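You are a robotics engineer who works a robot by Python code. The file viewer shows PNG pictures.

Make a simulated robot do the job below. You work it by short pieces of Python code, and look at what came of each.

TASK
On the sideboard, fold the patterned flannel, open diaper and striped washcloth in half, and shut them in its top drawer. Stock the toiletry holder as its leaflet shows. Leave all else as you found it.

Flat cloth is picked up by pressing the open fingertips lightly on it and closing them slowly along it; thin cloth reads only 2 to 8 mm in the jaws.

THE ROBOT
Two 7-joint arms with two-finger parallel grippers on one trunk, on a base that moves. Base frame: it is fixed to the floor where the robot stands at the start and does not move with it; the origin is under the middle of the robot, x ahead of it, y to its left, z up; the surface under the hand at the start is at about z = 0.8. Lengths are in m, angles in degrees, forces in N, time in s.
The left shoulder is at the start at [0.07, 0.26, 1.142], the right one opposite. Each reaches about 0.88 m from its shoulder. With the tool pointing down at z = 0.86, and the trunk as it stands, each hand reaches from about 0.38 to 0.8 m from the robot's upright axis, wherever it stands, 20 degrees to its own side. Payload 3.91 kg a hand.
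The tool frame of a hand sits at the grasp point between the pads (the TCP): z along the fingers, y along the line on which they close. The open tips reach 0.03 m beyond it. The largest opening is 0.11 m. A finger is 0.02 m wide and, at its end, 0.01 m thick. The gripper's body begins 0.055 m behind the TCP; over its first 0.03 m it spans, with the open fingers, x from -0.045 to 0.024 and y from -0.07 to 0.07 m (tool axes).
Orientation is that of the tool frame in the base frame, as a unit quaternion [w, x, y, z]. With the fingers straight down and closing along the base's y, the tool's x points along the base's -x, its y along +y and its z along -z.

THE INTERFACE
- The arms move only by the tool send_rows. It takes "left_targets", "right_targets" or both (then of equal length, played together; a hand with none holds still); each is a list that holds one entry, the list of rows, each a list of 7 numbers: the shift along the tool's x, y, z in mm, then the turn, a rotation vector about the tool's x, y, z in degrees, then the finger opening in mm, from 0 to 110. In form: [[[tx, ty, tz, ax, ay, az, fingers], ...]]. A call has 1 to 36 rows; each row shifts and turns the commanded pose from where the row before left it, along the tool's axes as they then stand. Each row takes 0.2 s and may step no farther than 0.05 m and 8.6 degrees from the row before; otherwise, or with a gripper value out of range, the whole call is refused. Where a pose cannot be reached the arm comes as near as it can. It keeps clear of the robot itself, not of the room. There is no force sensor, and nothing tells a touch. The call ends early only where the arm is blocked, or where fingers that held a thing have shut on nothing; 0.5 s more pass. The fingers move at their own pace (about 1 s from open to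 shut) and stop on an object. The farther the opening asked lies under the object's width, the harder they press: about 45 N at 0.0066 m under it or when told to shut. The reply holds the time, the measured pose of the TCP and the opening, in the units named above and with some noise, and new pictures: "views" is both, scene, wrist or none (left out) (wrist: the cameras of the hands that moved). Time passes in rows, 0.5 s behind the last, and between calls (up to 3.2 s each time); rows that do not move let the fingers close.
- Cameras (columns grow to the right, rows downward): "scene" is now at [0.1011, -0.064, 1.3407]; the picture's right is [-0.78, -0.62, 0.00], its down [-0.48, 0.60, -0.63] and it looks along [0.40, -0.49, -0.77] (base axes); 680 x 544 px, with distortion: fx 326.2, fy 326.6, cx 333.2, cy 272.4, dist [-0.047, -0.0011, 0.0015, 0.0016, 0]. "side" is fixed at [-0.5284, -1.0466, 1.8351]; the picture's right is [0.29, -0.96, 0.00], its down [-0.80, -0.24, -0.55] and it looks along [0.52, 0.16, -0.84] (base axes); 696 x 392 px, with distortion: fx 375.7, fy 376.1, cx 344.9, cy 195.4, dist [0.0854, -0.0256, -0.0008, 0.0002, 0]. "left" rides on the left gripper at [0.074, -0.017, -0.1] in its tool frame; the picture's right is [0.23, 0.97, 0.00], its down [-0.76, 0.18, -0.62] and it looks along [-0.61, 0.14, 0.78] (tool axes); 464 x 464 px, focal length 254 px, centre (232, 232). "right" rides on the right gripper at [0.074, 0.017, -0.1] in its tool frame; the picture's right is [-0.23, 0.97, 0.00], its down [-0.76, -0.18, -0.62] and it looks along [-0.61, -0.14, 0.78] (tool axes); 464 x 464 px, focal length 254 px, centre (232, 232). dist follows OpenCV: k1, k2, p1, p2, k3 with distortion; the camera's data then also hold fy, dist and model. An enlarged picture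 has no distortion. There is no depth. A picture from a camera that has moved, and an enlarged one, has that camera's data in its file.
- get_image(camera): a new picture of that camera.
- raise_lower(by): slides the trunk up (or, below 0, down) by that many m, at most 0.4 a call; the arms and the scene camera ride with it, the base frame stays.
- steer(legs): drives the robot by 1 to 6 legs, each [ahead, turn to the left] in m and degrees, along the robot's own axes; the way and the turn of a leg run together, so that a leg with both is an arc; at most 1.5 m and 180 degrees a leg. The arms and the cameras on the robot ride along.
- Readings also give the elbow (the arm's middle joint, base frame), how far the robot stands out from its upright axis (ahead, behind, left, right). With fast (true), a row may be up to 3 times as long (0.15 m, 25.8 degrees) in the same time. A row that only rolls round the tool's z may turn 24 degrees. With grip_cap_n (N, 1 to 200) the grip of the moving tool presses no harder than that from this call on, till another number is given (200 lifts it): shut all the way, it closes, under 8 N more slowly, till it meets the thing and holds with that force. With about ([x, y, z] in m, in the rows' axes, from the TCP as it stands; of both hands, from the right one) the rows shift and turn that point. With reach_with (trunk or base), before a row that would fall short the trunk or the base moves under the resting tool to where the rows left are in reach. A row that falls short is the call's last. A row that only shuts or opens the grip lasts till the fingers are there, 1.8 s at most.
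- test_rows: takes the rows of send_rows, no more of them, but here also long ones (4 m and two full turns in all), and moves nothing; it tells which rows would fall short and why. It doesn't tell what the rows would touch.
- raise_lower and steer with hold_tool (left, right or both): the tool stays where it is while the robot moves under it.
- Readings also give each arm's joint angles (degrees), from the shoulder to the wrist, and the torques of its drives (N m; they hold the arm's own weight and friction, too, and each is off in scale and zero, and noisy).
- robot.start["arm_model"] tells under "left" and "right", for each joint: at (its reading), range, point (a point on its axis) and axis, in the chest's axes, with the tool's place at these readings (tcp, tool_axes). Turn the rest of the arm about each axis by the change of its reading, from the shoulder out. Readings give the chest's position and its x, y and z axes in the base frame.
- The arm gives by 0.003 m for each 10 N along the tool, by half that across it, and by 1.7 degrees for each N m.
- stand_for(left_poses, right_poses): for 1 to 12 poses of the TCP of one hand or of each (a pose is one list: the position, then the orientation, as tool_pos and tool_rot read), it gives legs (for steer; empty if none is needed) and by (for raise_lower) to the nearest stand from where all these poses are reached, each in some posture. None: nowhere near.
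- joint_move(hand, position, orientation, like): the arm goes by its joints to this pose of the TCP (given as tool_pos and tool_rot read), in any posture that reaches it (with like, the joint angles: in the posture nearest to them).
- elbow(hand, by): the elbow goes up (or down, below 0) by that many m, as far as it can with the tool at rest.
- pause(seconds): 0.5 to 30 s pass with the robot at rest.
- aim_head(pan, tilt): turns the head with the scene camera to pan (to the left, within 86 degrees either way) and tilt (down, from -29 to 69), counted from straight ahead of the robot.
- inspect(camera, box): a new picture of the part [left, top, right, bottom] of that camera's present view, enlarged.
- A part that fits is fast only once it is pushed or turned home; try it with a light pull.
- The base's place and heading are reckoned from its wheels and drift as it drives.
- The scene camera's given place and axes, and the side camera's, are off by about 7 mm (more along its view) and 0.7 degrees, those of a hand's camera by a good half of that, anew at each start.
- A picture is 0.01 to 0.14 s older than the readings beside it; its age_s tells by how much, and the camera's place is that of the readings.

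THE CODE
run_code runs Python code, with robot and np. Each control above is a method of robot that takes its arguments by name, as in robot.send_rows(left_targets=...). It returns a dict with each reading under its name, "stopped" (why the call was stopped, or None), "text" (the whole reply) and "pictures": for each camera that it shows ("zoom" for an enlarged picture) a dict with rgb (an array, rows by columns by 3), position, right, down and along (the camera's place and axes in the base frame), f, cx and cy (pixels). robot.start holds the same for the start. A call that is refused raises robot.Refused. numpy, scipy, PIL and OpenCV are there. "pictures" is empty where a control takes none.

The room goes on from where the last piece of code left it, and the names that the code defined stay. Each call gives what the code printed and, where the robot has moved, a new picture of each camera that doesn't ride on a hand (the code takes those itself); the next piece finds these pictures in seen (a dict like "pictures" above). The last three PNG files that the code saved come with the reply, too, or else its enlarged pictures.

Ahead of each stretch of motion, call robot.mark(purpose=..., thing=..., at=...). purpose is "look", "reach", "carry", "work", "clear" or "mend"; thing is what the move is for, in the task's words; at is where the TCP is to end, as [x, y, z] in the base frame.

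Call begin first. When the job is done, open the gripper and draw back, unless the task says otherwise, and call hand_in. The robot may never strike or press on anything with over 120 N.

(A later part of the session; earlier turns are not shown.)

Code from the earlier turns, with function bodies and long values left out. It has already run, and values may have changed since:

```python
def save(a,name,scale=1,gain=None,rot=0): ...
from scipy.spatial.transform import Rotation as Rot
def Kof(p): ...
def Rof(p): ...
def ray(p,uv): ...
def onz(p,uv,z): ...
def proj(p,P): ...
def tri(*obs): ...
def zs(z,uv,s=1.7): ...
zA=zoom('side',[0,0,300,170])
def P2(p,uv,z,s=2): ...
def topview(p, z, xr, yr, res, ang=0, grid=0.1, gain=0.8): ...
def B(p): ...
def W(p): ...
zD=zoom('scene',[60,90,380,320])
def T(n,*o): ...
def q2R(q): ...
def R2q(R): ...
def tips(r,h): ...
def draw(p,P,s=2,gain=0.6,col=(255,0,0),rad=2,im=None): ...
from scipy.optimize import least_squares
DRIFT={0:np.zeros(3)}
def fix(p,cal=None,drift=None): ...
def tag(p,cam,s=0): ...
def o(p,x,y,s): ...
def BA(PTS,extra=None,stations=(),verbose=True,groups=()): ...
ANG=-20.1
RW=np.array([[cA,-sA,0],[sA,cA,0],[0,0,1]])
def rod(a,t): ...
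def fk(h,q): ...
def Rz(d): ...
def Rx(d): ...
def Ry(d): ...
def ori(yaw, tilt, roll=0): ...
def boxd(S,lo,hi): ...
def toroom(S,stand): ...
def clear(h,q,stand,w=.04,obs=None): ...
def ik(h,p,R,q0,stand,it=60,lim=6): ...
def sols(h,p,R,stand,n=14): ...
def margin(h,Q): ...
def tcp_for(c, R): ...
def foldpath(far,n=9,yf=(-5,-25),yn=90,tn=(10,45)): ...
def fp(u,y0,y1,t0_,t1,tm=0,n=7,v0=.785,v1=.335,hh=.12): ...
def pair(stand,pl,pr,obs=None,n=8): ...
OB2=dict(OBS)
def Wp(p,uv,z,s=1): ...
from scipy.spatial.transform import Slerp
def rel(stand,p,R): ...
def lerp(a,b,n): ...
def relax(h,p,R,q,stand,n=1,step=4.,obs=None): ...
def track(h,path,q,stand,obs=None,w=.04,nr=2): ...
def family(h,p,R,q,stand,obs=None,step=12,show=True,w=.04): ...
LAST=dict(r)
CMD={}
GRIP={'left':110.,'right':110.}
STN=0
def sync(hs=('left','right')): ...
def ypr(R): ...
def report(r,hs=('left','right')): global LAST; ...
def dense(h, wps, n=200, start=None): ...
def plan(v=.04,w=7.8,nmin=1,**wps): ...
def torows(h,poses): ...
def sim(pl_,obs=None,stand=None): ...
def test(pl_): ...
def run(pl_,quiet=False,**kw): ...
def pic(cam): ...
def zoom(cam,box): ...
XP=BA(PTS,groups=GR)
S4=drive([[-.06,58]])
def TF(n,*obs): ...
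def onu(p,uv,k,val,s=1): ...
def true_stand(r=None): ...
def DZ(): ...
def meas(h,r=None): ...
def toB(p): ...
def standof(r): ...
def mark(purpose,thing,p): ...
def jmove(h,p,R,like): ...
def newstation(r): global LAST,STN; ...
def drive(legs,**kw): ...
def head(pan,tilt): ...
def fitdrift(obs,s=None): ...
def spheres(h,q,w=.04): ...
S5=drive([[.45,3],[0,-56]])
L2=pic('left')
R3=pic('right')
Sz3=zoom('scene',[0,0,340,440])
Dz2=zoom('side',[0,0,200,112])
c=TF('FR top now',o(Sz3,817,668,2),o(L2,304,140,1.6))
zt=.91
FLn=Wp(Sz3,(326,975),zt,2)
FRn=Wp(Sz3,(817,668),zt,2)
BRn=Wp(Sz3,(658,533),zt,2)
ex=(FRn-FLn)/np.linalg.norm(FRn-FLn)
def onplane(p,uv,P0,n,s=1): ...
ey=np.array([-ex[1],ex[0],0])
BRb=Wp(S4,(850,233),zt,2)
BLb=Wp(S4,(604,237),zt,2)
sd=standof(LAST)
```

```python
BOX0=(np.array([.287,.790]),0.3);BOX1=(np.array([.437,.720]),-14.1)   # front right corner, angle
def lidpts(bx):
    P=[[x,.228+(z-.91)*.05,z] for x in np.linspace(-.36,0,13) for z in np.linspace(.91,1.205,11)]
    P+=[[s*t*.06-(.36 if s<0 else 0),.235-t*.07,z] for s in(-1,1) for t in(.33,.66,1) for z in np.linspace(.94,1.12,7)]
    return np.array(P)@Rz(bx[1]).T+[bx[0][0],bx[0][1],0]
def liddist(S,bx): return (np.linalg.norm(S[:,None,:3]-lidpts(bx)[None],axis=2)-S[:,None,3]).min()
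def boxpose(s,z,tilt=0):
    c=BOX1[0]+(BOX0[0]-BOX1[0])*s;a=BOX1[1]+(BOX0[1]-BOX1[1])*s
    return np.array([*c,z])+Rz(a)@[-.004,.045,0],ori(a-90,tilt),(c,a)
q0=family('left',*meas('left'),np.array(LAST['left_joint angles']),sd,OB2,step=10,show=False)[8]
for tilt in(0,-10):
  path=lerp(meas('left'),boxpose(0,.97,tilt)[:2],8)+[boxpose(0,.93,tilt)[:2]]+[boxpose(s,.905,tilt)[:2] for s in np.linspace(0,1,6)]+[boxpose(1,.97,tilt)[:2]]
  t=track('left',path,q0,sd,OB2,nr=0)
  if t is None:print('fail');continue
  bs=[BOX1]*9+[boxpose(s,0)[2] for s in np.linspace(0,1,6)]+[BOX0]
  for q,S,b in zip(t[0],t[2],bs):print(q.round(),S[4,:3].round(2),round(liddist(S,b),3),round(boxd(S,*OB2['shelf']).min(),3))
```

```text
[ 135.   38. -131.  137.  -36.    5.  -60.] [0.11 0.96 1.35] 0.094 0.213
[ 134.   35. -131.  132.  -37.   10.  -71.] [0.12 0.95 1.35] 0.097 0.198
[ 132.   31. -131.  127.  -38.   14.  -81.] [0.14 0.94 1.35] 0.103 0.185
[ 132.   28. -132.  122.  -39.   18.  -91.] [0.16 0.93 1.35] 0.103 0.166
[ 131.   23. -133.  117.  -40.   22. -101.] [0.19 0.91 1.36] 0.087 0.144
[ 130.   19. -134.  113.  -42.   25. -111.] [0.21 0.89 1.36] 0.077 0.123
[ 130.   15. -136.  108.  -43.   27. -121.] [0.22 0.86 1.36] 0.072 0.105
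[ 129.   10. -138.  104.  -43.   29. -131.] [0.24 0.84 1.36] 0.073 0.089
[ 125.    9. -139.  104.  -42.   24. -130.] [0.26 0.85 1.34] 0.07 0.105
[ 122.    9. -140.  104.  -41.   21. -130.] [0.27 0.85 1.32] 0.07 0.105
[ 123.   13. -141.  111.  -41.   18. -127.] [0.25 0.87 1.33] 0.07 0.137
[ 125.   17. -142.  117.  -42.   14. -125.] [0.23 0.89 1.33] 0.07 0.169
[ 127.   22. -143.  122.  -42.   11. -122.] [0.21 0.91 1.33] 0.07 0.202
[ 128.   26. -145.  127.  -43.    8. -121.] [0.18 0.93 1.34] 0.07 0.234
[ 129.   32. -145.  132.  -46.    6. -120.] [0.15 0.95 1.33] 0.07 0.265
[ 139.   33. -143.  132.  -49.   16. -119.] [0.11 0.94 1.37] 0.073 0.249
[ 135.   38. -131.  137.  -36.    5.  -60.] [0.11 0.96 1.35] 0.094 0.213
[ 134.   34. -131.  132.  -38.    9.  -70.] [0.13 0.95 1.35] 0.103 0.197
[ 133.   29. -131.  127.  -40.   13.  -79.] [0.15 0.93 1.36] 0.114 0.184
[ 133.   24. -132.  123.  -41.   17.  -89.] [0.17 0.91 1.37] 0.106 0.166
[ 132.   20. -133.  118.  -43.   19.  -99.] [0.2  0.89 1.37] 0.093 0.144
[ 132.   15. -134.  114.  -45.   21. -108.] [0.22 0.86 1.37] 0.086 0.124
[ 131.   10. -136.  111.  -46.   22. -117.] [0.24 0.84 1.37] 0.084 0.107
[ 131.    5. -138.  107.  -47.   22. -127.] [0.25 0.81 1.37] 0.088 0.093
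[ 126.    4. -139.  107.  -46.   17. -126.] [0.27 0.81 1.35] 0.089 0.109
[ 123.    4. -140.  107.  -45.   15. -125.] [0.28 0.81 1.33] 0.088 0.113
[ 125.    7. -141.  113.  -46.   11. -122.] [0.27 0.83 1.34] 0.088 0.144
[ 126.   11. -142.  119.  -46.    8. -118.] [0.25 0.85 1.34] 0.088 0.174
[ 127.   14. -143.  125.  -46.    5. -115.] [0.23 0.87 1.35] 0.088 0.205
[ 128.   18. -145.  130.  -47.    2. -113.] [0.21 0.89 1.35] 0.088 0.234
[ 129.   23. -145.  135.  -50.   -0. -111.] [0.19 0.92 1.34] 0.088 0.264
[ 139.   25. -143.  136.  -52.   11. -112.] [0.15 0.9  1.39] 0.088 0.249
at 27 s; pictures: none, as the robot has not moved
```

```python
pb,Rb,_=boxpose(0,.975,-10)
mark('mend','cardboard box that my elbow pushed',pb)
r=robot.elbow(hand='left',by=.09);report(r,['left']);sync(['left'])
P=plan(left=[(pb+[0,-.012,0],Rb,56)]);sim(P);run(P)
L3=pic('left');S6=pic('scene')
im=draw(fix(L3),[B(np.array([*BOX1[0],.911])+Rz(BOX1[1])@[-.004,y,0]) for y in(0,.02,.045,.07,.1)],2,.8);save(im,'a.png')
```

```text
t 28.2 stopped None stand [ 0.04   0.402 26.083  1.14 ]
  left [0.3409 0.7404 1.0004] [-39.2  25.    0.4] err [-0.2  0.2  0. ] 0.1 grip 0.055 
     q [ 133.    38.9 -127.3  136.7  -38.9    5.   -60.4] elb [0.09 0.96 1.34] lid 0.025 
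     tq [15.71, -3.0, 6.47, -3.88, 0.65, -0.12, -0.03]
sim left 11 (array([ 130.,    5., -135.,  107.,  -50.,   22., -126.]), (0.028, 'lid'), 9)
t 30.9 stopped None stand [ 0.04   0.402 26.083  1.141]
  left [0.4442 0.7531 0.9744] [  76.     9.7 -179.6] err [ 0.1  0.5 -0.6] 0.5 grip 0.055 
     q [ 125.6    8.5 -126.3  106.   -60.3   20.3 -129.2] elb [0.24 0.83 1.35] lbox 0.078 
     tq [20.26, 2.16, 5.86, -4.58, -0.43, -0.15, 0.04]
at 31 s; pictures: scene, side, a.png
```

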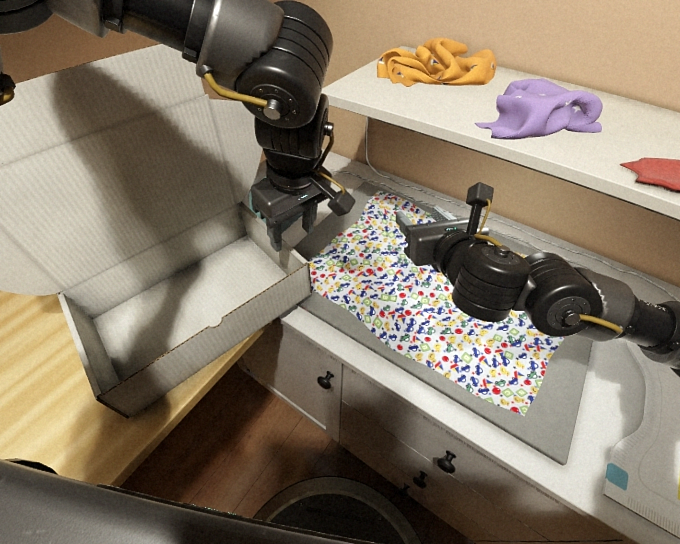

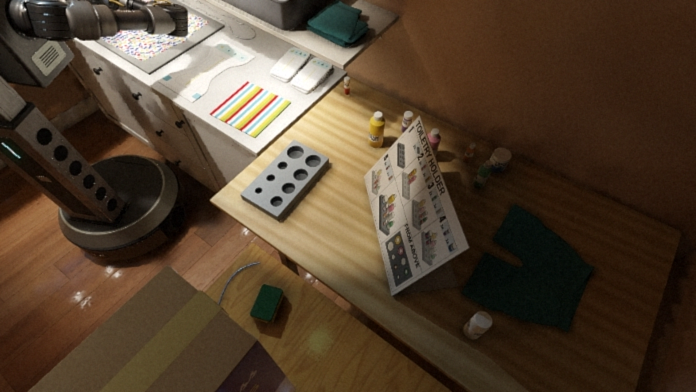

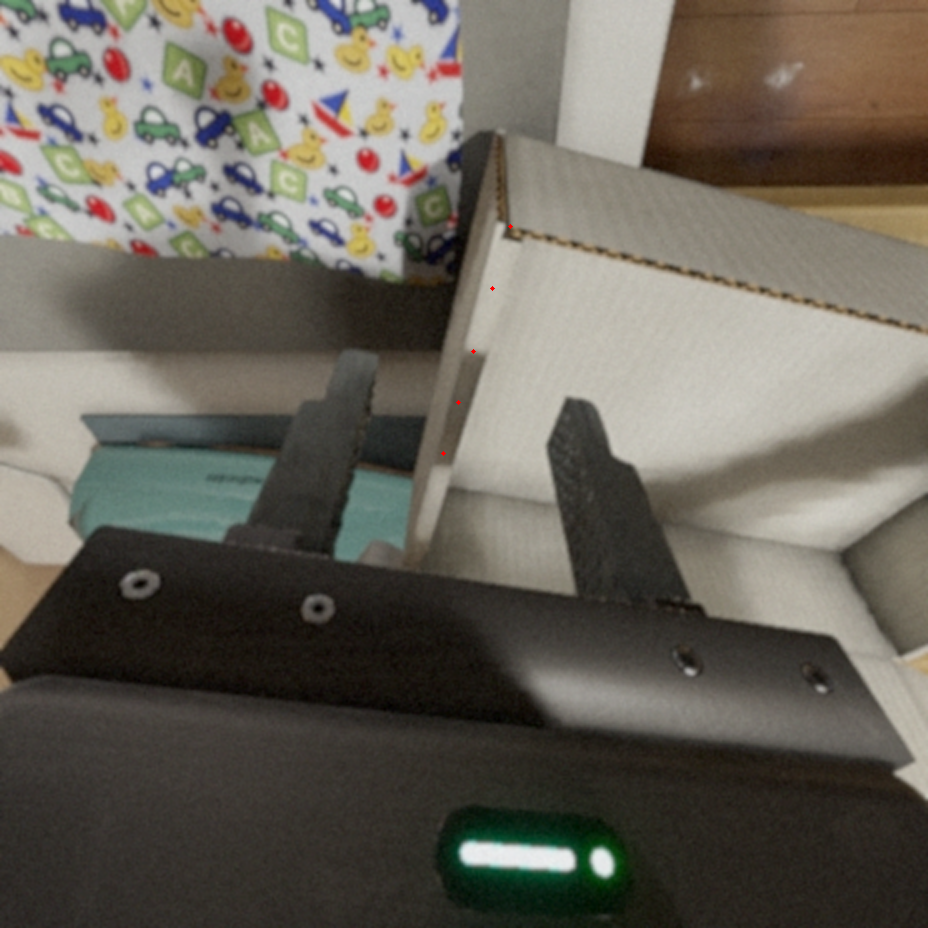

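```python
def grip(n=1,**g):
    return {h:[(CMD[h][0],CMD[h][1],float(GRIP[h]+(w-GRIP[h])*(i+1)/n)) for i in range(n)] for h,w in g.items()}
def cat(*ps):
    return {h:sum((p[h] for p in ps),[]) for h in ps[0]}
pb,Rb,_=boxpose(0,.903,-10);pb=pb+[.001,0,0]
P=plan(v=.03,left=[(pb,Rb,40)]);P['left']+=[(pb,Rb,0.)]
run(P,grip_cap_n=15)
mark('mend','cardboard box that my elbow pushed',boxpose(1,.903,-10)[0])
P=plan(v=.02,left=[(boxpose(s,.9035,-10)[0]+[.001,0,0],boxpose(s,.903,-10)[1],0) for s in(.33,.66,1)]);run(P)
S7=pic('scene');save(S7['rgb'],'a.png',2,.8)
```

```text
t 34.6 stopped None stand [ 0.04   0.403 26.083  1.14 ]
  left [0.4451 0.7647 0.9025] [  77.3   10.  -178.6] err [ 0.1  0.1 -0.5] 0.2 grip 0.0092 
     q [ 115.8    9.4 -126.9  104.7  -61.    11.  -130. ] elb [0.27 0.85 1.29] lbox 0.006 
     tq [22.0, 1.26, 6.24, -2.89, -0.38, 0.05, -0.05]
t 37.0 stopped None stand [ 0.04   0.403 26.083  1.141]
  left [0.2839 0.8353 0.9025] [ 89.4   9.9 179.5] err [ 0.2  0.4 -1. ] 0.4 grip 0.009 
     q [ 118.9   31.9 -127.6  134.7  -67.5   -0.3 -110.9] elb [0.16 0.96 1.29] lid -0.009 
     tq [17.12, -2.02, 5.41, -1.41, -0.63, 0.11, -0.02]
at 37 s; pictures: scene, side, a.png
```

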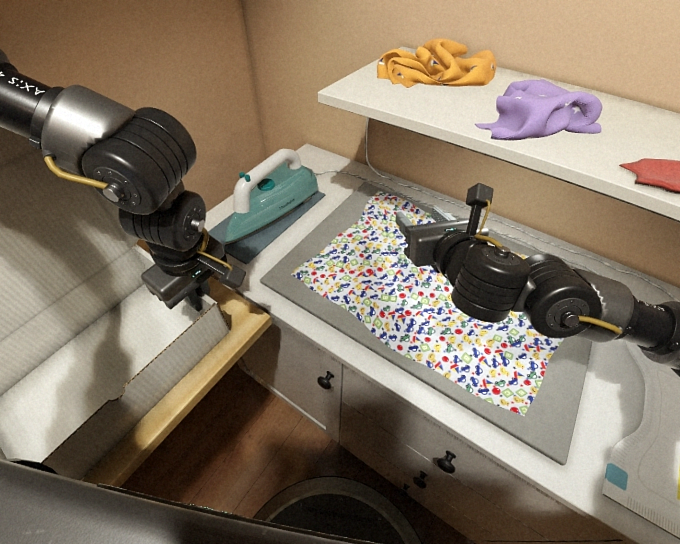

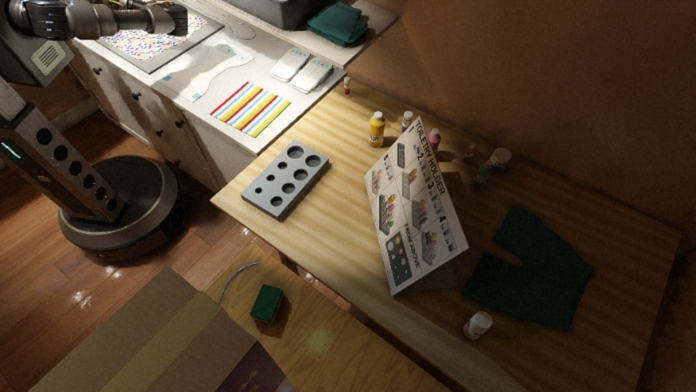

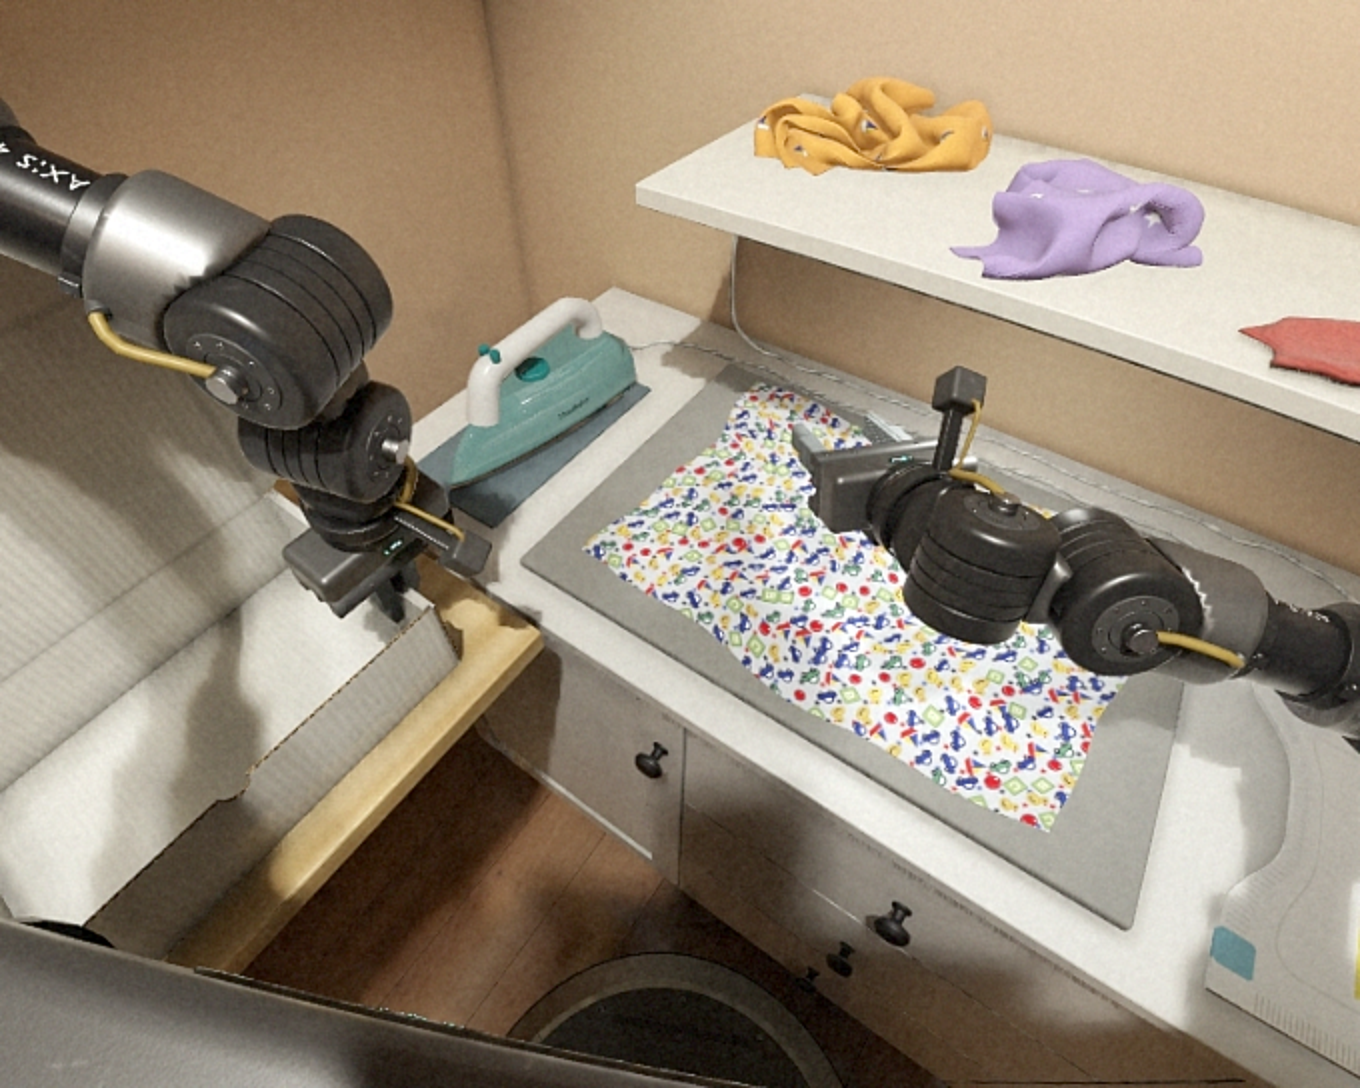

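```python
print(Wp(S7,(431,603),.911,2),Wp(S7,(85,928),.911,2),Wp(S7,(274,492),.911,2))
print('flannel NL',TF('NL',o(S7,582,549,2),o(L3,462,284,2)),Wp(S7,(582,549),.81,2),'FL',Wp(S7,(757,386),.812,2),TF('FL',o(S7,757,386,2),o(R3,1146-742,202,1.6)))
OB2.update({'ltab':([-.76,.735,.78],[.355,1.4,.825]),'lbox':([-.075,.785,.82],[.29,1.02,.912]),'lid':([-.08,1.01,.9],[.295,1.06,1.21]),'flap':([.28,.945,.92],[.35,1.03,1.125]),'flapL':([-.14,.945,.92],[-.07,1.03,1.125]),'shelf':([.605,-.605,1.095],[.94,.83,1.35])})
sd=standof(LAST)
save(topview(fix(S7),.81,(.35,.95),(.2,1.0),.0007,ANG,grid=.05),'a.png')
for yaw,tilt in((-42,24),(-45,10),(-45,0)):
    R=ori(yaw,tilt);print(yaw,tilt);family('left',tcp_for([.49,.75,.808],R),R,[110,20,-125,100,-45,5,-95],sd,OB2)
```

```text
[0.2876 0.7932 0.911 ] [0.0013 0.7891 0.911 ] [0.2869 1.0108 0.911 ]
NL [0.4522 0.7866 0.8202] [0.0014, 0.0014]
FL [0.8105 0.7833 0.8083] [0.002, 0.002]
flannel NL [0.4522 0.7866 0.8202] [0.4578 0.7912 0.81  ] FL [0.8029 0.7797 0.812 ] [0.8105 0.7833 0.8083]
-42 24
    [ 68.  27. -64.  95. -82. -16. -99.] elb [0.22 0.95 1.02] m 2 flap -0.021
    [ 72.  29. -72.  97. -76. -12. -97.] elb [0.22 0.95 1.05] m 8 flap -0.026
    [ 77.  30. -81.  98. -70.  -9. -95.] elb [0.22 0.96 1.07] m 14 flap -0.029
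    [ 82.  30. -89.  98. -64.  -7. -93.] elb [0.22 0.96 1.09] m 20 flap -0.03
    [ 87.  30. -97.  99. -58.  -4. -91.] elb [0.22 0.96 1.12] m 26 lid -0.03
    [  92.   29. -105.  100.  -51.   -2.  -88.] elb [0.23 0.96 1.14] m 33 lid -0.027
    [  96.   28. -114.  101.  -45.   -0.  -86.] elb [0.23 0.96 1.17] m 33 lid -0.022
    [ 101.   26. -122.  101.  -38.    2.  -83.] elb [0.24 0.95 1.19] m 25 lid -0.013
    [ 105.   24. -129.  102.  -31.    3.  -80.] elb [0.25 0.94 1.21] m 18 lid -0.002
    [ 108.   20. -137.  102.  -24.    4.  -77.] elb [0.25 0.92 1.23] m 10 lid 0.016
    [ 111.   17. -144.  103.  -16.    5.  -74.] elb [0.26 0.9  1.25] m 3 lid 0.038
-45 10
    [ 83.  20. -85.  88. -82.  -6. -95.] elb [0.27 0.92 1.1 ] m 2 flap -0.045
    [ 87.  20. -93.  89. -76.  -2. -92.] elb [0.27 0.92 1.12] m 8 flap -0.047
    [  91.   20. -101.   90.  -69.    1.  -90.] elb [0.27 0.92 1.14] m 15 flap -0.04
    [  96.   19. -109.   92.  -63.    5.  -87.] elb [0.28 0.91 1.17] m 21 flap -0.021
    [ 100.   17. -117.   93.  -56.    7.  -84.] elb [0.28 0.9  1.19] m 28 flap 0.002
    [ 104.   15. -124.   94.  -49.   10.  -81.] elb [0.28 0.89 1.21] m 23 flap 0.026
    [ 107.   12. -132.   95.  -41.   12.  -78.] elb [0.29 0.88 1.23] m 15 flap 0.051
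    [ 110.   10. -139.   95.  -34.   14.  -75.] elb [0.29 0.86 1.25] m 8 flap 0.075
    [ 113.    6. -146.   96.  -26.   15.  -71.] elb [0.3  0.85 1.27] m 1 iron 0.078
-45 0
    [ 111.    3. -141.   91.  -40.   21.  -74.] elb [0.31 0.82 1.25] m 6 shelf 0.068
    [ 108.    6. -134.   90.  -48.   18.  -77.] elb [0.31 0.84 1.24] m 13 shelf 0.068
    [ 105.    8. -127.   88.  -56.   16.  -81.] elb [0.31 0.86 1.22] m 20 flap 0.056
    [ 101.   10. -120.   87.  -63.   12.  -84.] elb [0.31 0.87 1.2 ] m 21 flap 0.033
    [  97.   12. -112.   86.  -70.    9.  -87.] elb [0.3  0.88 1.18] m 14 flap 0.013
    [  93.   13. -105.   84.  -76.    5.  -90.] elb [0.3  0.88 1.16] m 8 flap -0.004
    [ 89.  13. -97.  82. -83.   0. -92.] elb [0.3  0.88 1.13] m 1 flap -0.013
at 37 s; pictures: a.png
```

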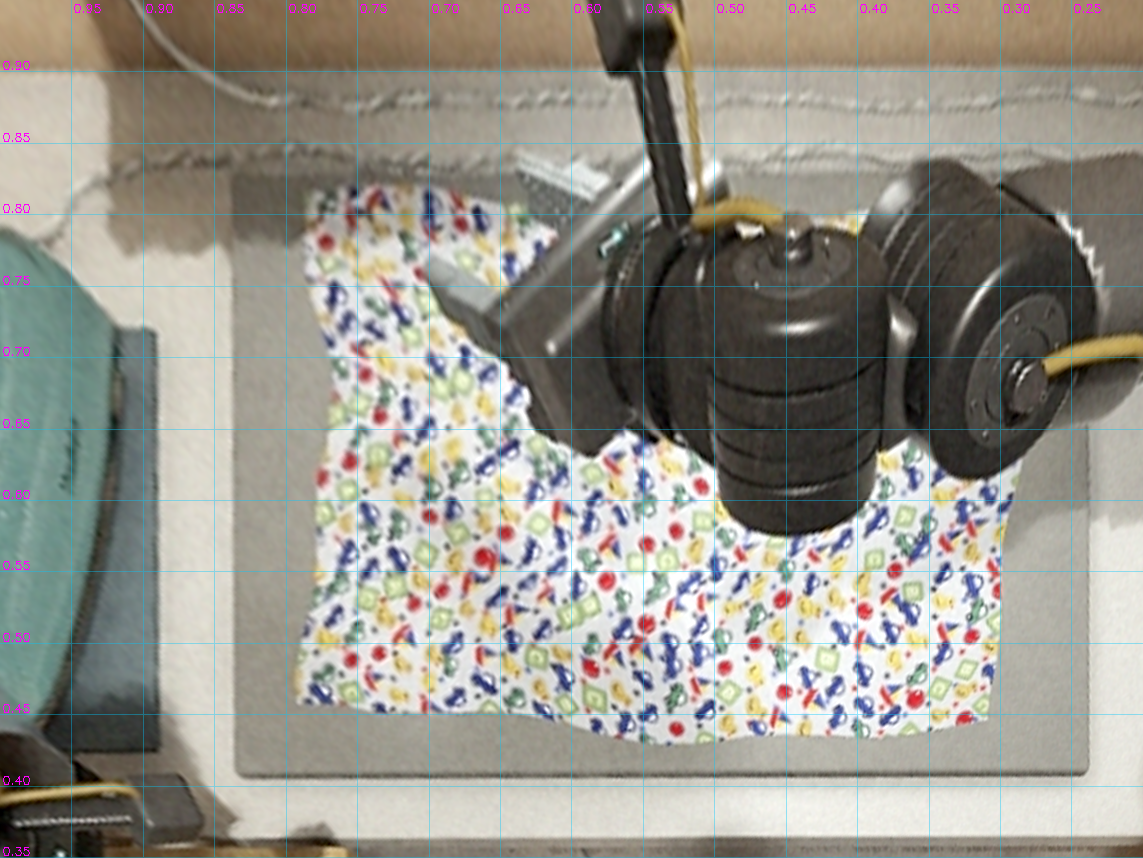

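```python
ZT=.0285
def tcp_for(c,R):
    lowx=.0094*np.clip(-R[2,0]/.15,-1,1)
    return np.array(c)-R@np.array([lowx,0,ZT])
def low(h):
    p,R=meas(h);return min((p+R@np.array([x,0,ZT]) for x in(-.0094,.0094)),key=lambda a:a[2])
def arc(c0,c1,s,hh,e=.65):
    c=np.array(c0)+(np.array(c1)-np.array(c0))*s;c[2]+=hh*max(np.sin(np.pi*s),0)**e;return c
cL=np.array([.496,.772,.806]);cR=np.array([.778,.750,.806])
RL0=ori(-90,0);RR0=ori(45,58)
def foldw(s,yl,tl,yr):
    Rl=Slerp([0,1],Rot.from_matrix([RL0,yl]))(s).as_matrix();Rr=ori(45+(yr-45)*s,58+24*np.sin(np.pi*s))
    return (tcp_for(arc(cL,[.49,.335,.815],s,.11),Rl),Rl),(tcp_for(arc(cR,[.768,.345,.815],s,.11),Rr),Rr)
pL,RLn=CMD['left']
wl=[(pL+[0,0,.0],RLn,30,1),(pL+[0.003,-.008,.06],RLn,44,3.5),(np.array([.40,.79,.97]),ori(-90,-5),50,7),(tcp_for(cL+[-.005,0,.08],RL0),RL0,50,11),(tcp_for(cL+[0,0,.025],RL0),RL0,50,13)]
wr=[(CMD['right'][0]+[.02,.02,-.012],ori(45,70),55,4),(tcp_for(cR+[-.03,-.03,.05],RR0),ori(45,62),50,10),(tcp_for(cR+[0,0,.025],RR0),RR0,50,13)]
PA=plan(left=wl,right=wr);sim(PA)
ql=track('left',[x[:2] for x in PA['left']],np.array(LAST['left_joint angles']),sd,OB2,nr=0)[0][-1];qr=track('right',[x[:2] for x in PA['right']],np.array(LAST['right_joint angles']),sd,OB2,nr=0)[0][-1]
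OBn={k:v for k,v in OB2.items() if k!='side'}
for nm,yl,yr in(('a',ori(-30,20,60),45),('b',ori(-10,25,80),45),('c',ori(0,35,90),45),('d',ori(-30,20,60),35),('e',ori(20,30,110),50)):
    F=[foldw(s,yl,0,yr) for s in np.linspace(0,1,15)]
    a=track('left',[f[0] for f in F],ql,sd,OBn,w=.01,nr=0);b=track('right',[f[1] for f in F],qr,sd,OBn,w=.01,nr=0)
    print(nm,yl[:,0].round(2),yl[:,2].round(2),[None if t is None else (t[0][-1].round(),t[1],round(margin(h,t[0]))) for h,t in(('left',a),('right',b))])
    if a and b:print('   between',round(min((np.linalg.norm(A[:,None,:3]-B_[None,:,:3],axis=2)-A[:,None,3]-B_[None,:,3]).min() for A,B_ in zip(a[2],b[2])),3))
```

```text
sim left 11 (array([ 106.,   10., -126.,   86.,  -58.,   18., -130.]), (0.025, 'lbox'), 8)
sim right 11 (array([  67.,    7.,  -73.,   56.,  -20.,  -35., -102.]), (0.007, 'shelf'), 19)
  between arms 0.06
a [-0.03 -0.98  0.17] [ 0.3  -0.17 -0.94] [None, (array([ 59.,  67., -83., 105., -10., -22., -97.]), (0.028, 'shelf'), 29)]
b [-0.02 -1.    0.07] [ 0.42 -0.07 -0.91] [None, (array([ 59.,  67., -83., 105., -10., -22., -97.]), (0.028, 'shelf'), 29)]
c [ 0. -1.  0.] [ 0.57  0.   -0.82] [None, (array([ 59.,  67., -83., 105., -10., -22., -97.]), (0.028, 'shelf'), 29)]
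d [-0.03 -0.98  0.17] [ 0.3  -0.17 -0.94] [None, (array([ 59.,  65., -84., 109.,  -8., -36., -91.]), (0.026, 'shelf'), 29)]
e [ 0.04 -0.98 -0.17] [ 0.47  0.17 -0.87] [None, (array([ 59.,  67., -83., 103., -11., -15., -99.]), (0.028, 'shelf'), 29)]
at 37 s; pictures: none, as the robot has not moved
```

```python
wr=[(CMD['right'][0]+[.0,.0,-.03],ori(45,70),55,3),(tcp_for(cR+[-.05,-.05,.05],RR0),ori(45,64),50,9),(tcp_for(cR+[0,0,.025],RR0),RR0,50,13)]
PA=plan(left=wl,right=wr);sim(PA)
for nm,yl,yr in(('a',ori(-30,30,60),45),('b',ori(-45,35,45),45),('c',ori(-60,35,30),45),('d',ori(-45,45,45),45),('e',ori(-20,40,70),45),('f',ori(-90,35,0),45)):
    F=[foldw(s,yl,0,yr) for s in np.linspace(0,1,15)]
    a=track('left',[f[0] for f in F],ql,sd,OBn,w=.01,nr=0);b=track('right',[f[1] for f in F],qr,sd,OBn,w=.01,nr=0)
    print(nm,yl[:,0].round(2),yl[:,2].round(2),[None if t is None else (t[0][-1].round(),t[1],round(margin(h,t[0]))) for h,t in(('left',a),('right',b))])
    if a and b:print('   between',round(min((np.linalg.norm(A[:,None,:3]-B_[None,:,:3],axis=2)-A[:,None,3]-B_[None,:,3]).min() for A,B_ in zip(a[2],b[2])),3))
    if nm in'ab':
        q=ql
        for f in F[::2]:q,e=ik('left',*f[0],q,sd,30,lim=2);print('      ',q.round(),round(e,4))
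```

```text
sim left 11 (array([ 106.,   10., -126.,   86.,  -58.,   18., -130.]), (0.018, 'lbox'), 8)
sim right 11 (array([  67.,    7.,  -73.,   56.,  -20.,  -35., -101.]), (0.035, 'shelf'), 18)
  between arms 0.06
a [-0.06 -0.97  0.25] [ 0.43 -0.25 -0.87] [None, (array([ 59.,  67., -83., 105., -10., -22., -97.]), (0.028, 'shelf'), 29)]
       [ 104.   10. -127.   85.  -57.   16. -130.] 0.0
       [ 110.    9. -119.   94.  -59.   15. -120.] 0.0002
       [ 112.    6. -113.  100.  -59.   13. -111.] 0.0001
       [ 113.    1. -109.  103.  -58.    9. -102.] 0.0001
       [ 113.   -5. -106.  103.  -57.    4.  -95.] 0.0001
       [ 111.  -13. -105.  102.  -56.   -3.  -89.] 0.0001
       [ 108.  -21. -106.   99.  -54.  -10.  -86.] 0.0001
       [  65.  -21.  -79.   89.  -82.  -46. -112.] 0.0209
b [-0.09 -0.91  0.41] [ 0.41 -0.41 -0.82] [(array([  91.,  -21., -107.,   95.,  -46.,  -24.,  -97.]), (0.044, 'flap'), 2), (array([ 59.,  67., -83., 105., -10., -22., -97.]), (0.028, 'shelf'), 29)]
   between 0.06
       [ 104.   10. -127.   85.  -57.   16. -130.] 0.0
       [ 110.    9. -119.   94.  -58.   16. -120.] 0.0002
       [ 111.    7. -113.  100.  -57.   14. -112.] 0.0001
       [ 112.    3. -108.  103.  -56.   10. -104.] 0.0
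       [ 110.   -1. -105.  104.  -54.    4.  -97.] 0.0001
       [ 108.   -7. -104.  104.  -51.   -3.  -93.] 0.0001
       [ 103.  -14. -105.  102.  -48.  -12.  -91.] 0.0001
       [  91.  -21. -107.   95.  -46.  -24.  -97.] 0.0
c [-0.08 -0.86  0.5 ] [ 0.29 -0.5  -0.82] [(array([  91.,  -18., -108.,   92.,  -39.,  -13., -100.]), (0.044, 'flap'), 5), (array([ 59.,  67., -83., 105., -10., -22., -97.]), (0.028, 'shelf'), 29)]
   between 0.06
d [-0.15 -0.85  0.5 ] [ 0.5  -0.5  -0.71] [(array([  89.,  -17., -112.,  101.,  -32.,  -35., -103.]), (0.044, 'flap'), 6), (array([ 59.,  67., -83., 105., -10., -22., -97.]), (0.028, 'shelf'), 29)]
   between 0.06
e [-0.08 -0.97  0.22] [ 0.6  -0.22 -0.77] [None, (array([ 59.,  67., -83., 105., -10., -22., -97.]), (0.028, 'shelf'), 29)]
f [ 0.   -0.82  0.57] [ 0.   -0.57 -0.82] [(array([  89.,  -18., -106.,   78.,  -41.,   13., -105.]), (0.044, 'flap'), 5), (array([ 59.,  67., -83., 105., -10., -22., -97.]), (0.028, 'shelf'), 29)]
   between 0.06
at 37 s; pictures: none, as the robot has not moved
```

```python
wl=[(pL+[0,0,.0],RLn,32,1.5),(pL+[0.003,-.008,.065],RLn,46,4),(np.array([.40,.79,.975]),ori(-90,-5),50,7),(tcp_for(cL+[-.003,0,.09],RL0),RL0,50,10.5),(tcp_for(cL+[0,0,.025],RL0),RL0,50,13)]
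mark('clear','cardboard box that my elbow pushed',pL)
run(grip(left=36),quiet=True)
mark('reach','patterned flannel',tcp_for(cL,RL0))
PA=plan(v=.032,left=wl[1:],right=wr);sim(PA)
run(PA,grip_cap_n=200)
L4=pic('left');R4=pic('right')
print(low('left'),low('right'))
def foot(h,c,R,w=.05):
    y=R[:,1];x=np.cross(y,[0,0,-1.]);return [B(np.array(c)+s*y*(w/2+t)+x*k) for s in(-1,1) for t in(0,.008) for k in((-.0094,.0094) if abs(R[2,0])<.2 else(0,))]
save(np.hstack([draw(fix(L4),foot('left',cL,RL0),1.6,.9,(0,255,255),3),draw(fix(R4),foot('right',cR,RR0),1.6,.9,(0,255,255),3)]),'a.png')
```

```text
sim left 13 (array([ 106.,   10., -126.,   86.,  -58.,   18., -130.]), (0.026, 'lbox'), 8)
sim right 13 (array([  67.,    7.,  -73.,   56.,  -20.,  -35., -102.]), (0.035, 'shelf'), 18)
  between arms 0.06
t 41.0 stopped None stand [ 0.04   0.402 26.083  1.14 ]
  left [0.496  0.7722 0.8583] [-90.1   0.2  -0. ] err [ 0.   0.2 -1.2] 0.2 grip 0.0504 
     q [ 106.5    9.7 -126.    86.2  -57.7   18.2 -129.8] elb [0.29 0.86 1.23] shelf 0.051 
     tq [24.93, 1.56, 6.92, -3.2, 0.04, -0.05, -0.03]
  right [0.7651 0.7374 0.8535] [45.  57.8  0.1] err [ 0.6  0.9 -0.6] 0.2 grip 0.051 
     q [  67.3    7.4  -73.    56.1  -20.5  -34.7 -101.4] elb [0.53 0.34 1.  ] shelf 0.037 
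     tq [26.98, -1.74, 6.92, 3.77, 1.53, 0.22, 0.05]
[0.4961 0.7628 0.8298] [0.7786 0.7509 0.8303]
at 41 s; pictures: scene, side, a.png
```

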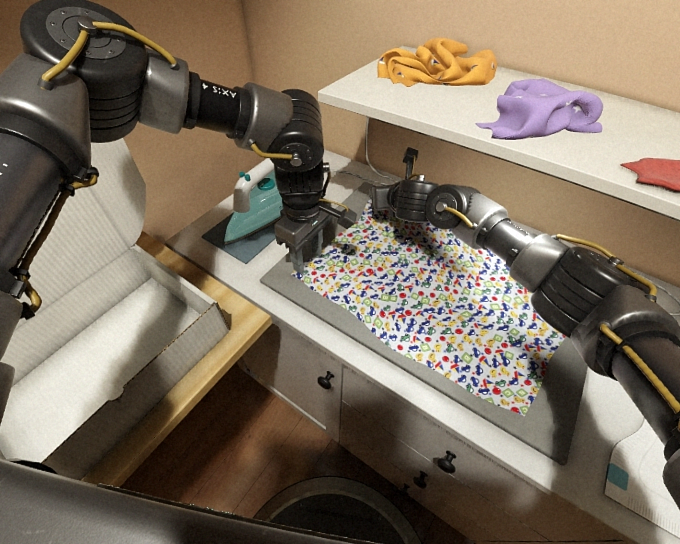

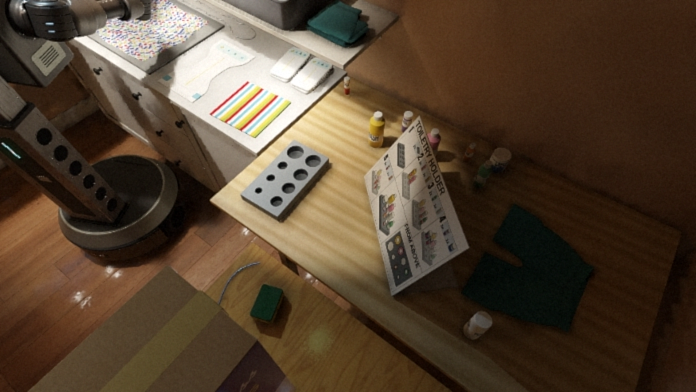

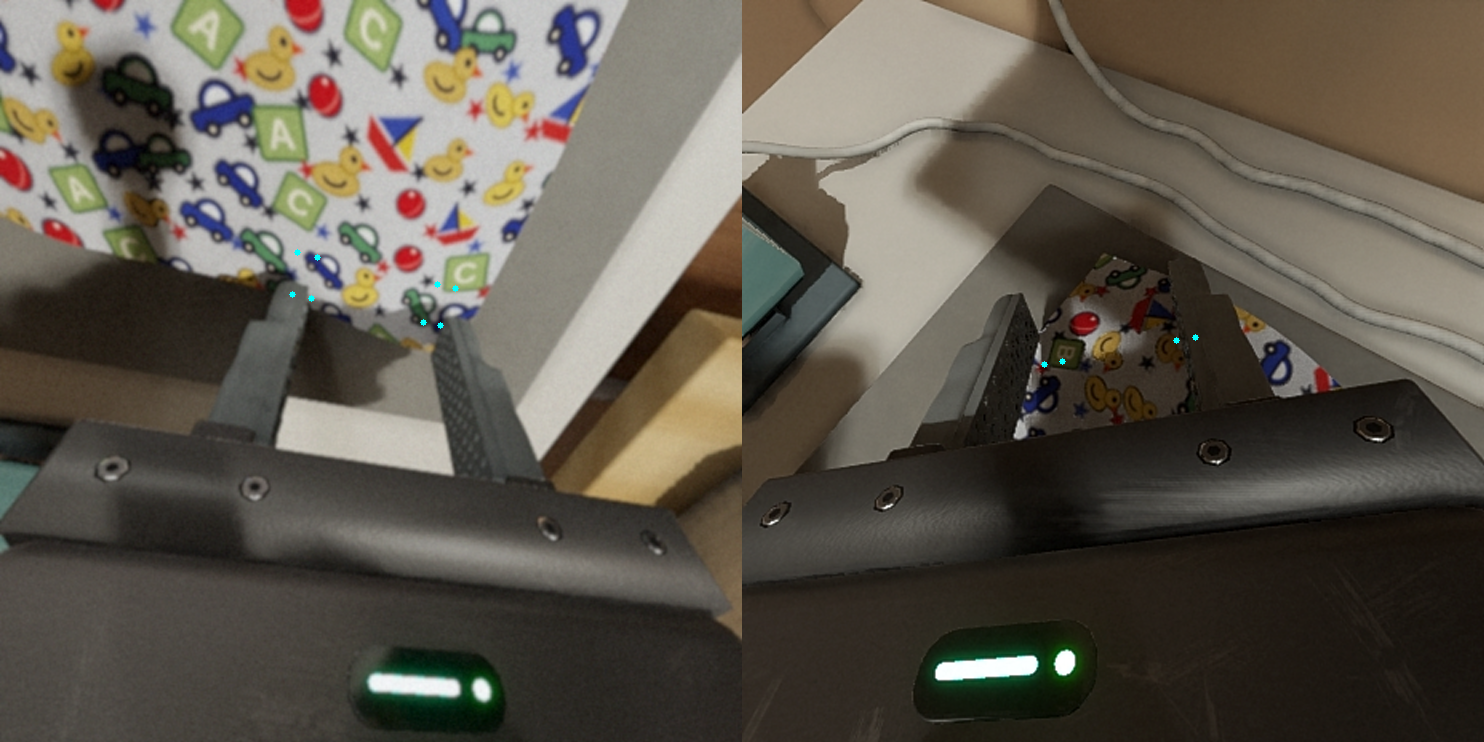

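```python
def Jv(h,r):
    q=np.array(r[h+'_joint angles']);p,R,P,A=fk(h,q);return np.cross(A,p+R[:,2]*.02-P)
def dF(h,r1,r0):
    # upward force on the hand, from the change of torques
    J=Jv(h,r1);d=np.array(r1[h+'_joint torques'])-np.array(r0[h+'_joint torques']);w=1/np.array([.5,.5,.35,.35,.08,.08,.05])
    F=np.linalg.lstsq(J*w[:,None],-d*w,rcond=None)[0];return Rz(standof(r1)[2])@F
def status(r0,hs):
    for h in hs:print(' ',h,'tip',low(h),'err',((meas(h)[0]-CMD[h][0])*1000).round(1),'dF',dF(h,LAST,r0).round(1),'grip',LAST[h+'_grip_width'])
cL=np.array([.496,.768,.806])
r0=LAST
run(plan(v=.012,left=[(tcp_for([*cL[:2],.810],RL0),RL0,50)],right=[(tcp_for([*cR[:2],.810],RR0),RR0,50)]),quiet=True);status(r0,('left','right'))
r0=LAST
run(plan(v=.004,left=[(tcp_for([*cL[:2],.8065],RL0),RL0,50)],right=[(tcp_for([*cR[:2],.8065],RR0),RR0,50)]),quiet=True);status(r0,('left','right'))
```

```text
left tip [0.496  0.7601 0.8149] err [-0.1  1.4  4.9] dF [ 0.6  2.8 13.9] grip 0.0504
  right tip [0.7778 0.7506 0.8138] err [-0.3  0.4  3.6] dF [-1.6 -1.3  7.3] grip 0.0483
  left tip [0.4958 0.7599 0.8148] err [-0.3  1.1  8.4] dF [1.5 2.1 5.9] grip 0.0502
  right tip [0.7777 0.7505 0.8137] err [-0.5  0.2  6.9] dF [-0.7 -0.6  4.6] grip 0.0483
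at 43 s; pictures: scene, side
```

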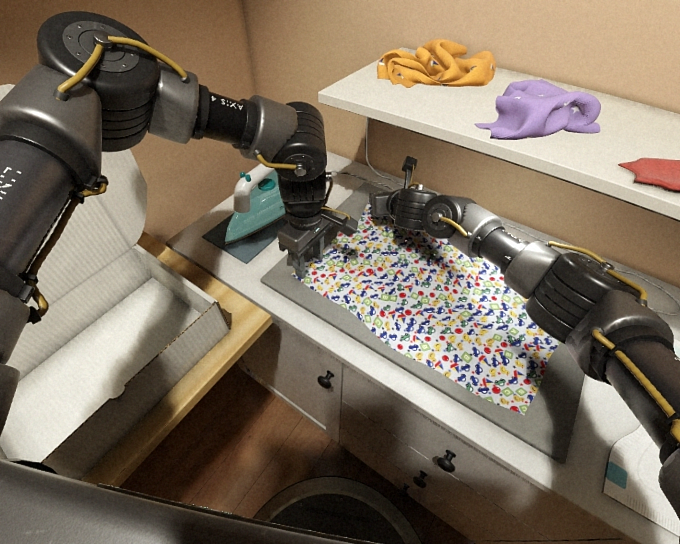

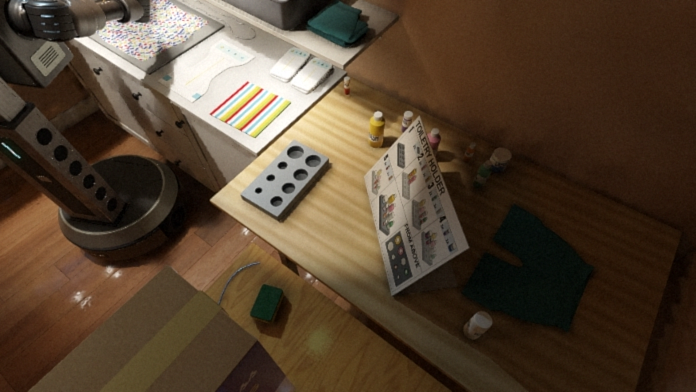

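```python
mark('work','patterned flannel',tcp_for([.49,.345,.83],RL0))
pl_=(tcp_for([*cL[:2],.8115],RL0),RL0);pr_=(tcp_for([*cR[:2],.8105],RR0),RR0)
ws=[50,45,40,35,30,25,20,14,7,0,0,0]
r0=LAST
run({'left':[(*pl_,w) for w in ws],'right':[(*pr_,w) for w in ws]},quiet=True);status(r0,('left','right'))
L5=pic('left');R5=pic('right')
save(np.hstack([L5['rgb'],R5['rgb']]),'a.png',1.6,.7)
```

```text
left tip [0.4968 0.7585 0.8152] err [ 0.6 -0.2  3.7] dF [  1.1  -5.6 -10.7] grip 0.0065
  right tip [0.7755 0.752  0.8138] err [-2.5  1.8  3.2] dF [-1.7  1.9 -5.1] grip 0.0023
at 51 s; pictures: scene, side, a.png
```

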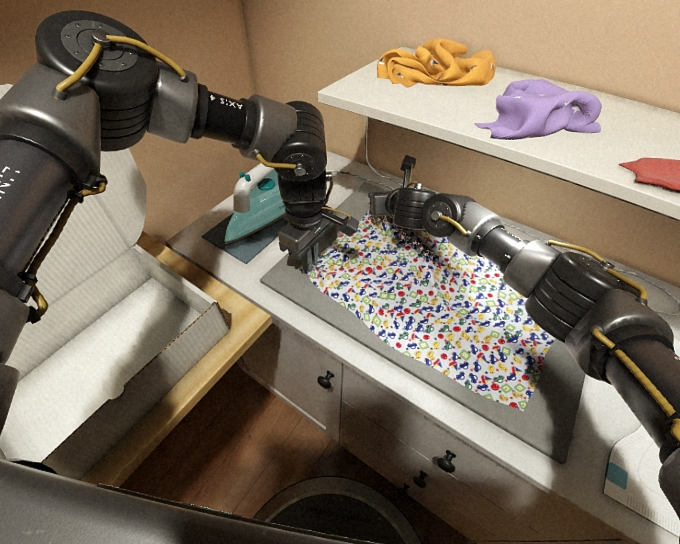

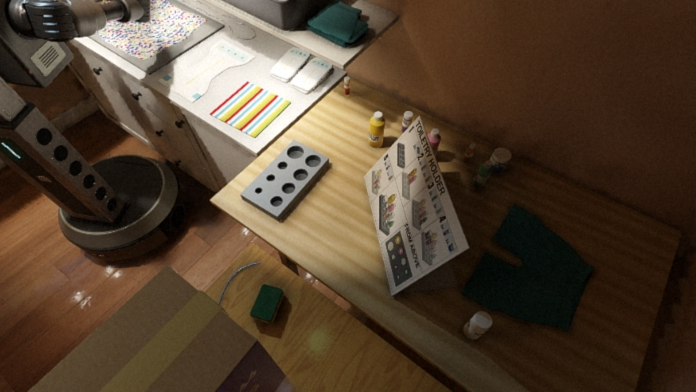

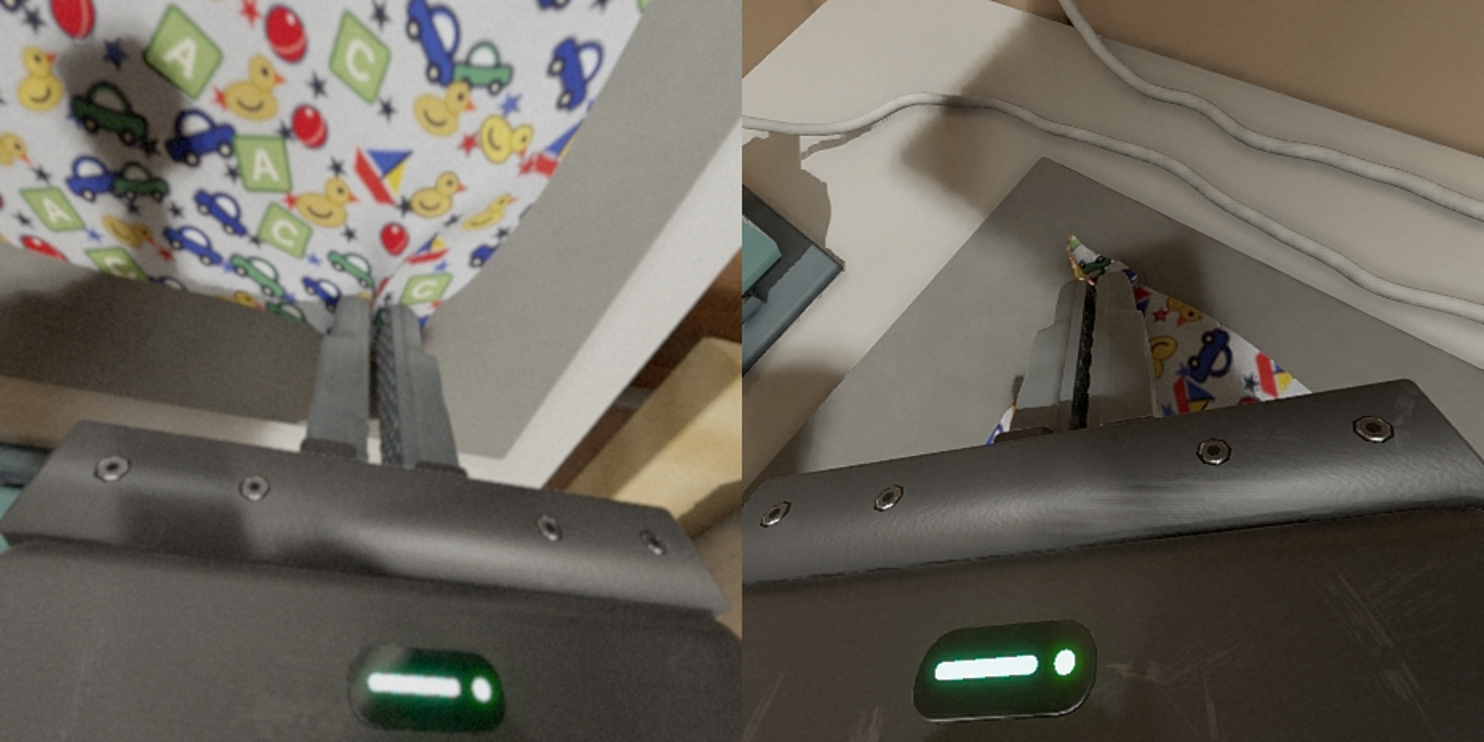

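```python
aL=np.array([.497,.768,.815]);aR=np.array([.776,.752,.814]);eL=np.array([.49,.335,.825]);eR=np.array([.758,.345,.825])
def fw(s):
    l=arc(aL,eL,s,.125);r_=arc(aR,eR,s,.105);r_[0]-=.008*min(1,s*8)
    Rr=ori(45,58+24*np.sin(np.pi*s)**.8)
    return (tcp_for(l,RL0),RL0,0,s),(tcp_for(r_,Rr),Rr,0,s)
F=[fw(s) for s in(.02,.06,.12,.2,.3,.4,.5)]
P=plan(v=.018,left=[f[0] for f in F],right=[f[1] for f in F]);sim(P,OBn)
run(P)
L6=pic('left');R6=pic('right');Sz=zoom('scene',[270,160,600,430]);Dz=zoom('side',[60,0,250,105])
save(np.hstack([L6['rgb'],R6['rgb']]),'a.png',1.6,.7);save(Sz['rgb'],'b.png',1.7);save(Dz['rgb'],'c.png',1.7)
```

```text
sim left 16 (array([ 117.,  -11., -110.,   87.,  -66.,   28., -107.]), (0.036, 'shelf'), 12)
sim right 16 (array([  59.,   44.,  -82.,  104.,   17.,  -38., -115.]), (0.032, 'shelf'), 30)
  between arms 0.052
t 54.8 stopped None stand [ 0.04   0.403 26.083  1.14 ]
  left [0.4936 0.5519 0.9736] [-90.3   0.3  -0. ] err [0.1 0.4 0.1] 0.4 grip 0.0021 
     q [ 117.   -10.8 -109.1   86.5  -67.    28.1 -107.9] elb [0.32 0.72 1.3 ] shelf 0.035 
     tq [20.26, 5.5, 6.81, -4.38, 0.02, 0.09, -0.04]
  right [0.7403 0.5305 0.9375] [45.1 81.9  0. ] err [ 0.3  1.1 -0.3] 0.2 grip 0.0021 
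     q [  59.    44.3  -81.1  104.9   16.9  -38.2 -114.8] elb [0.54 0.09 0.99] shelf 0.032 
     tq [20.06, 4.06, 8.78, 2.91, 1.84, 0.38, -0.04]
at 55 s; pictures: scene, side, a.png, b.png, c.png
```

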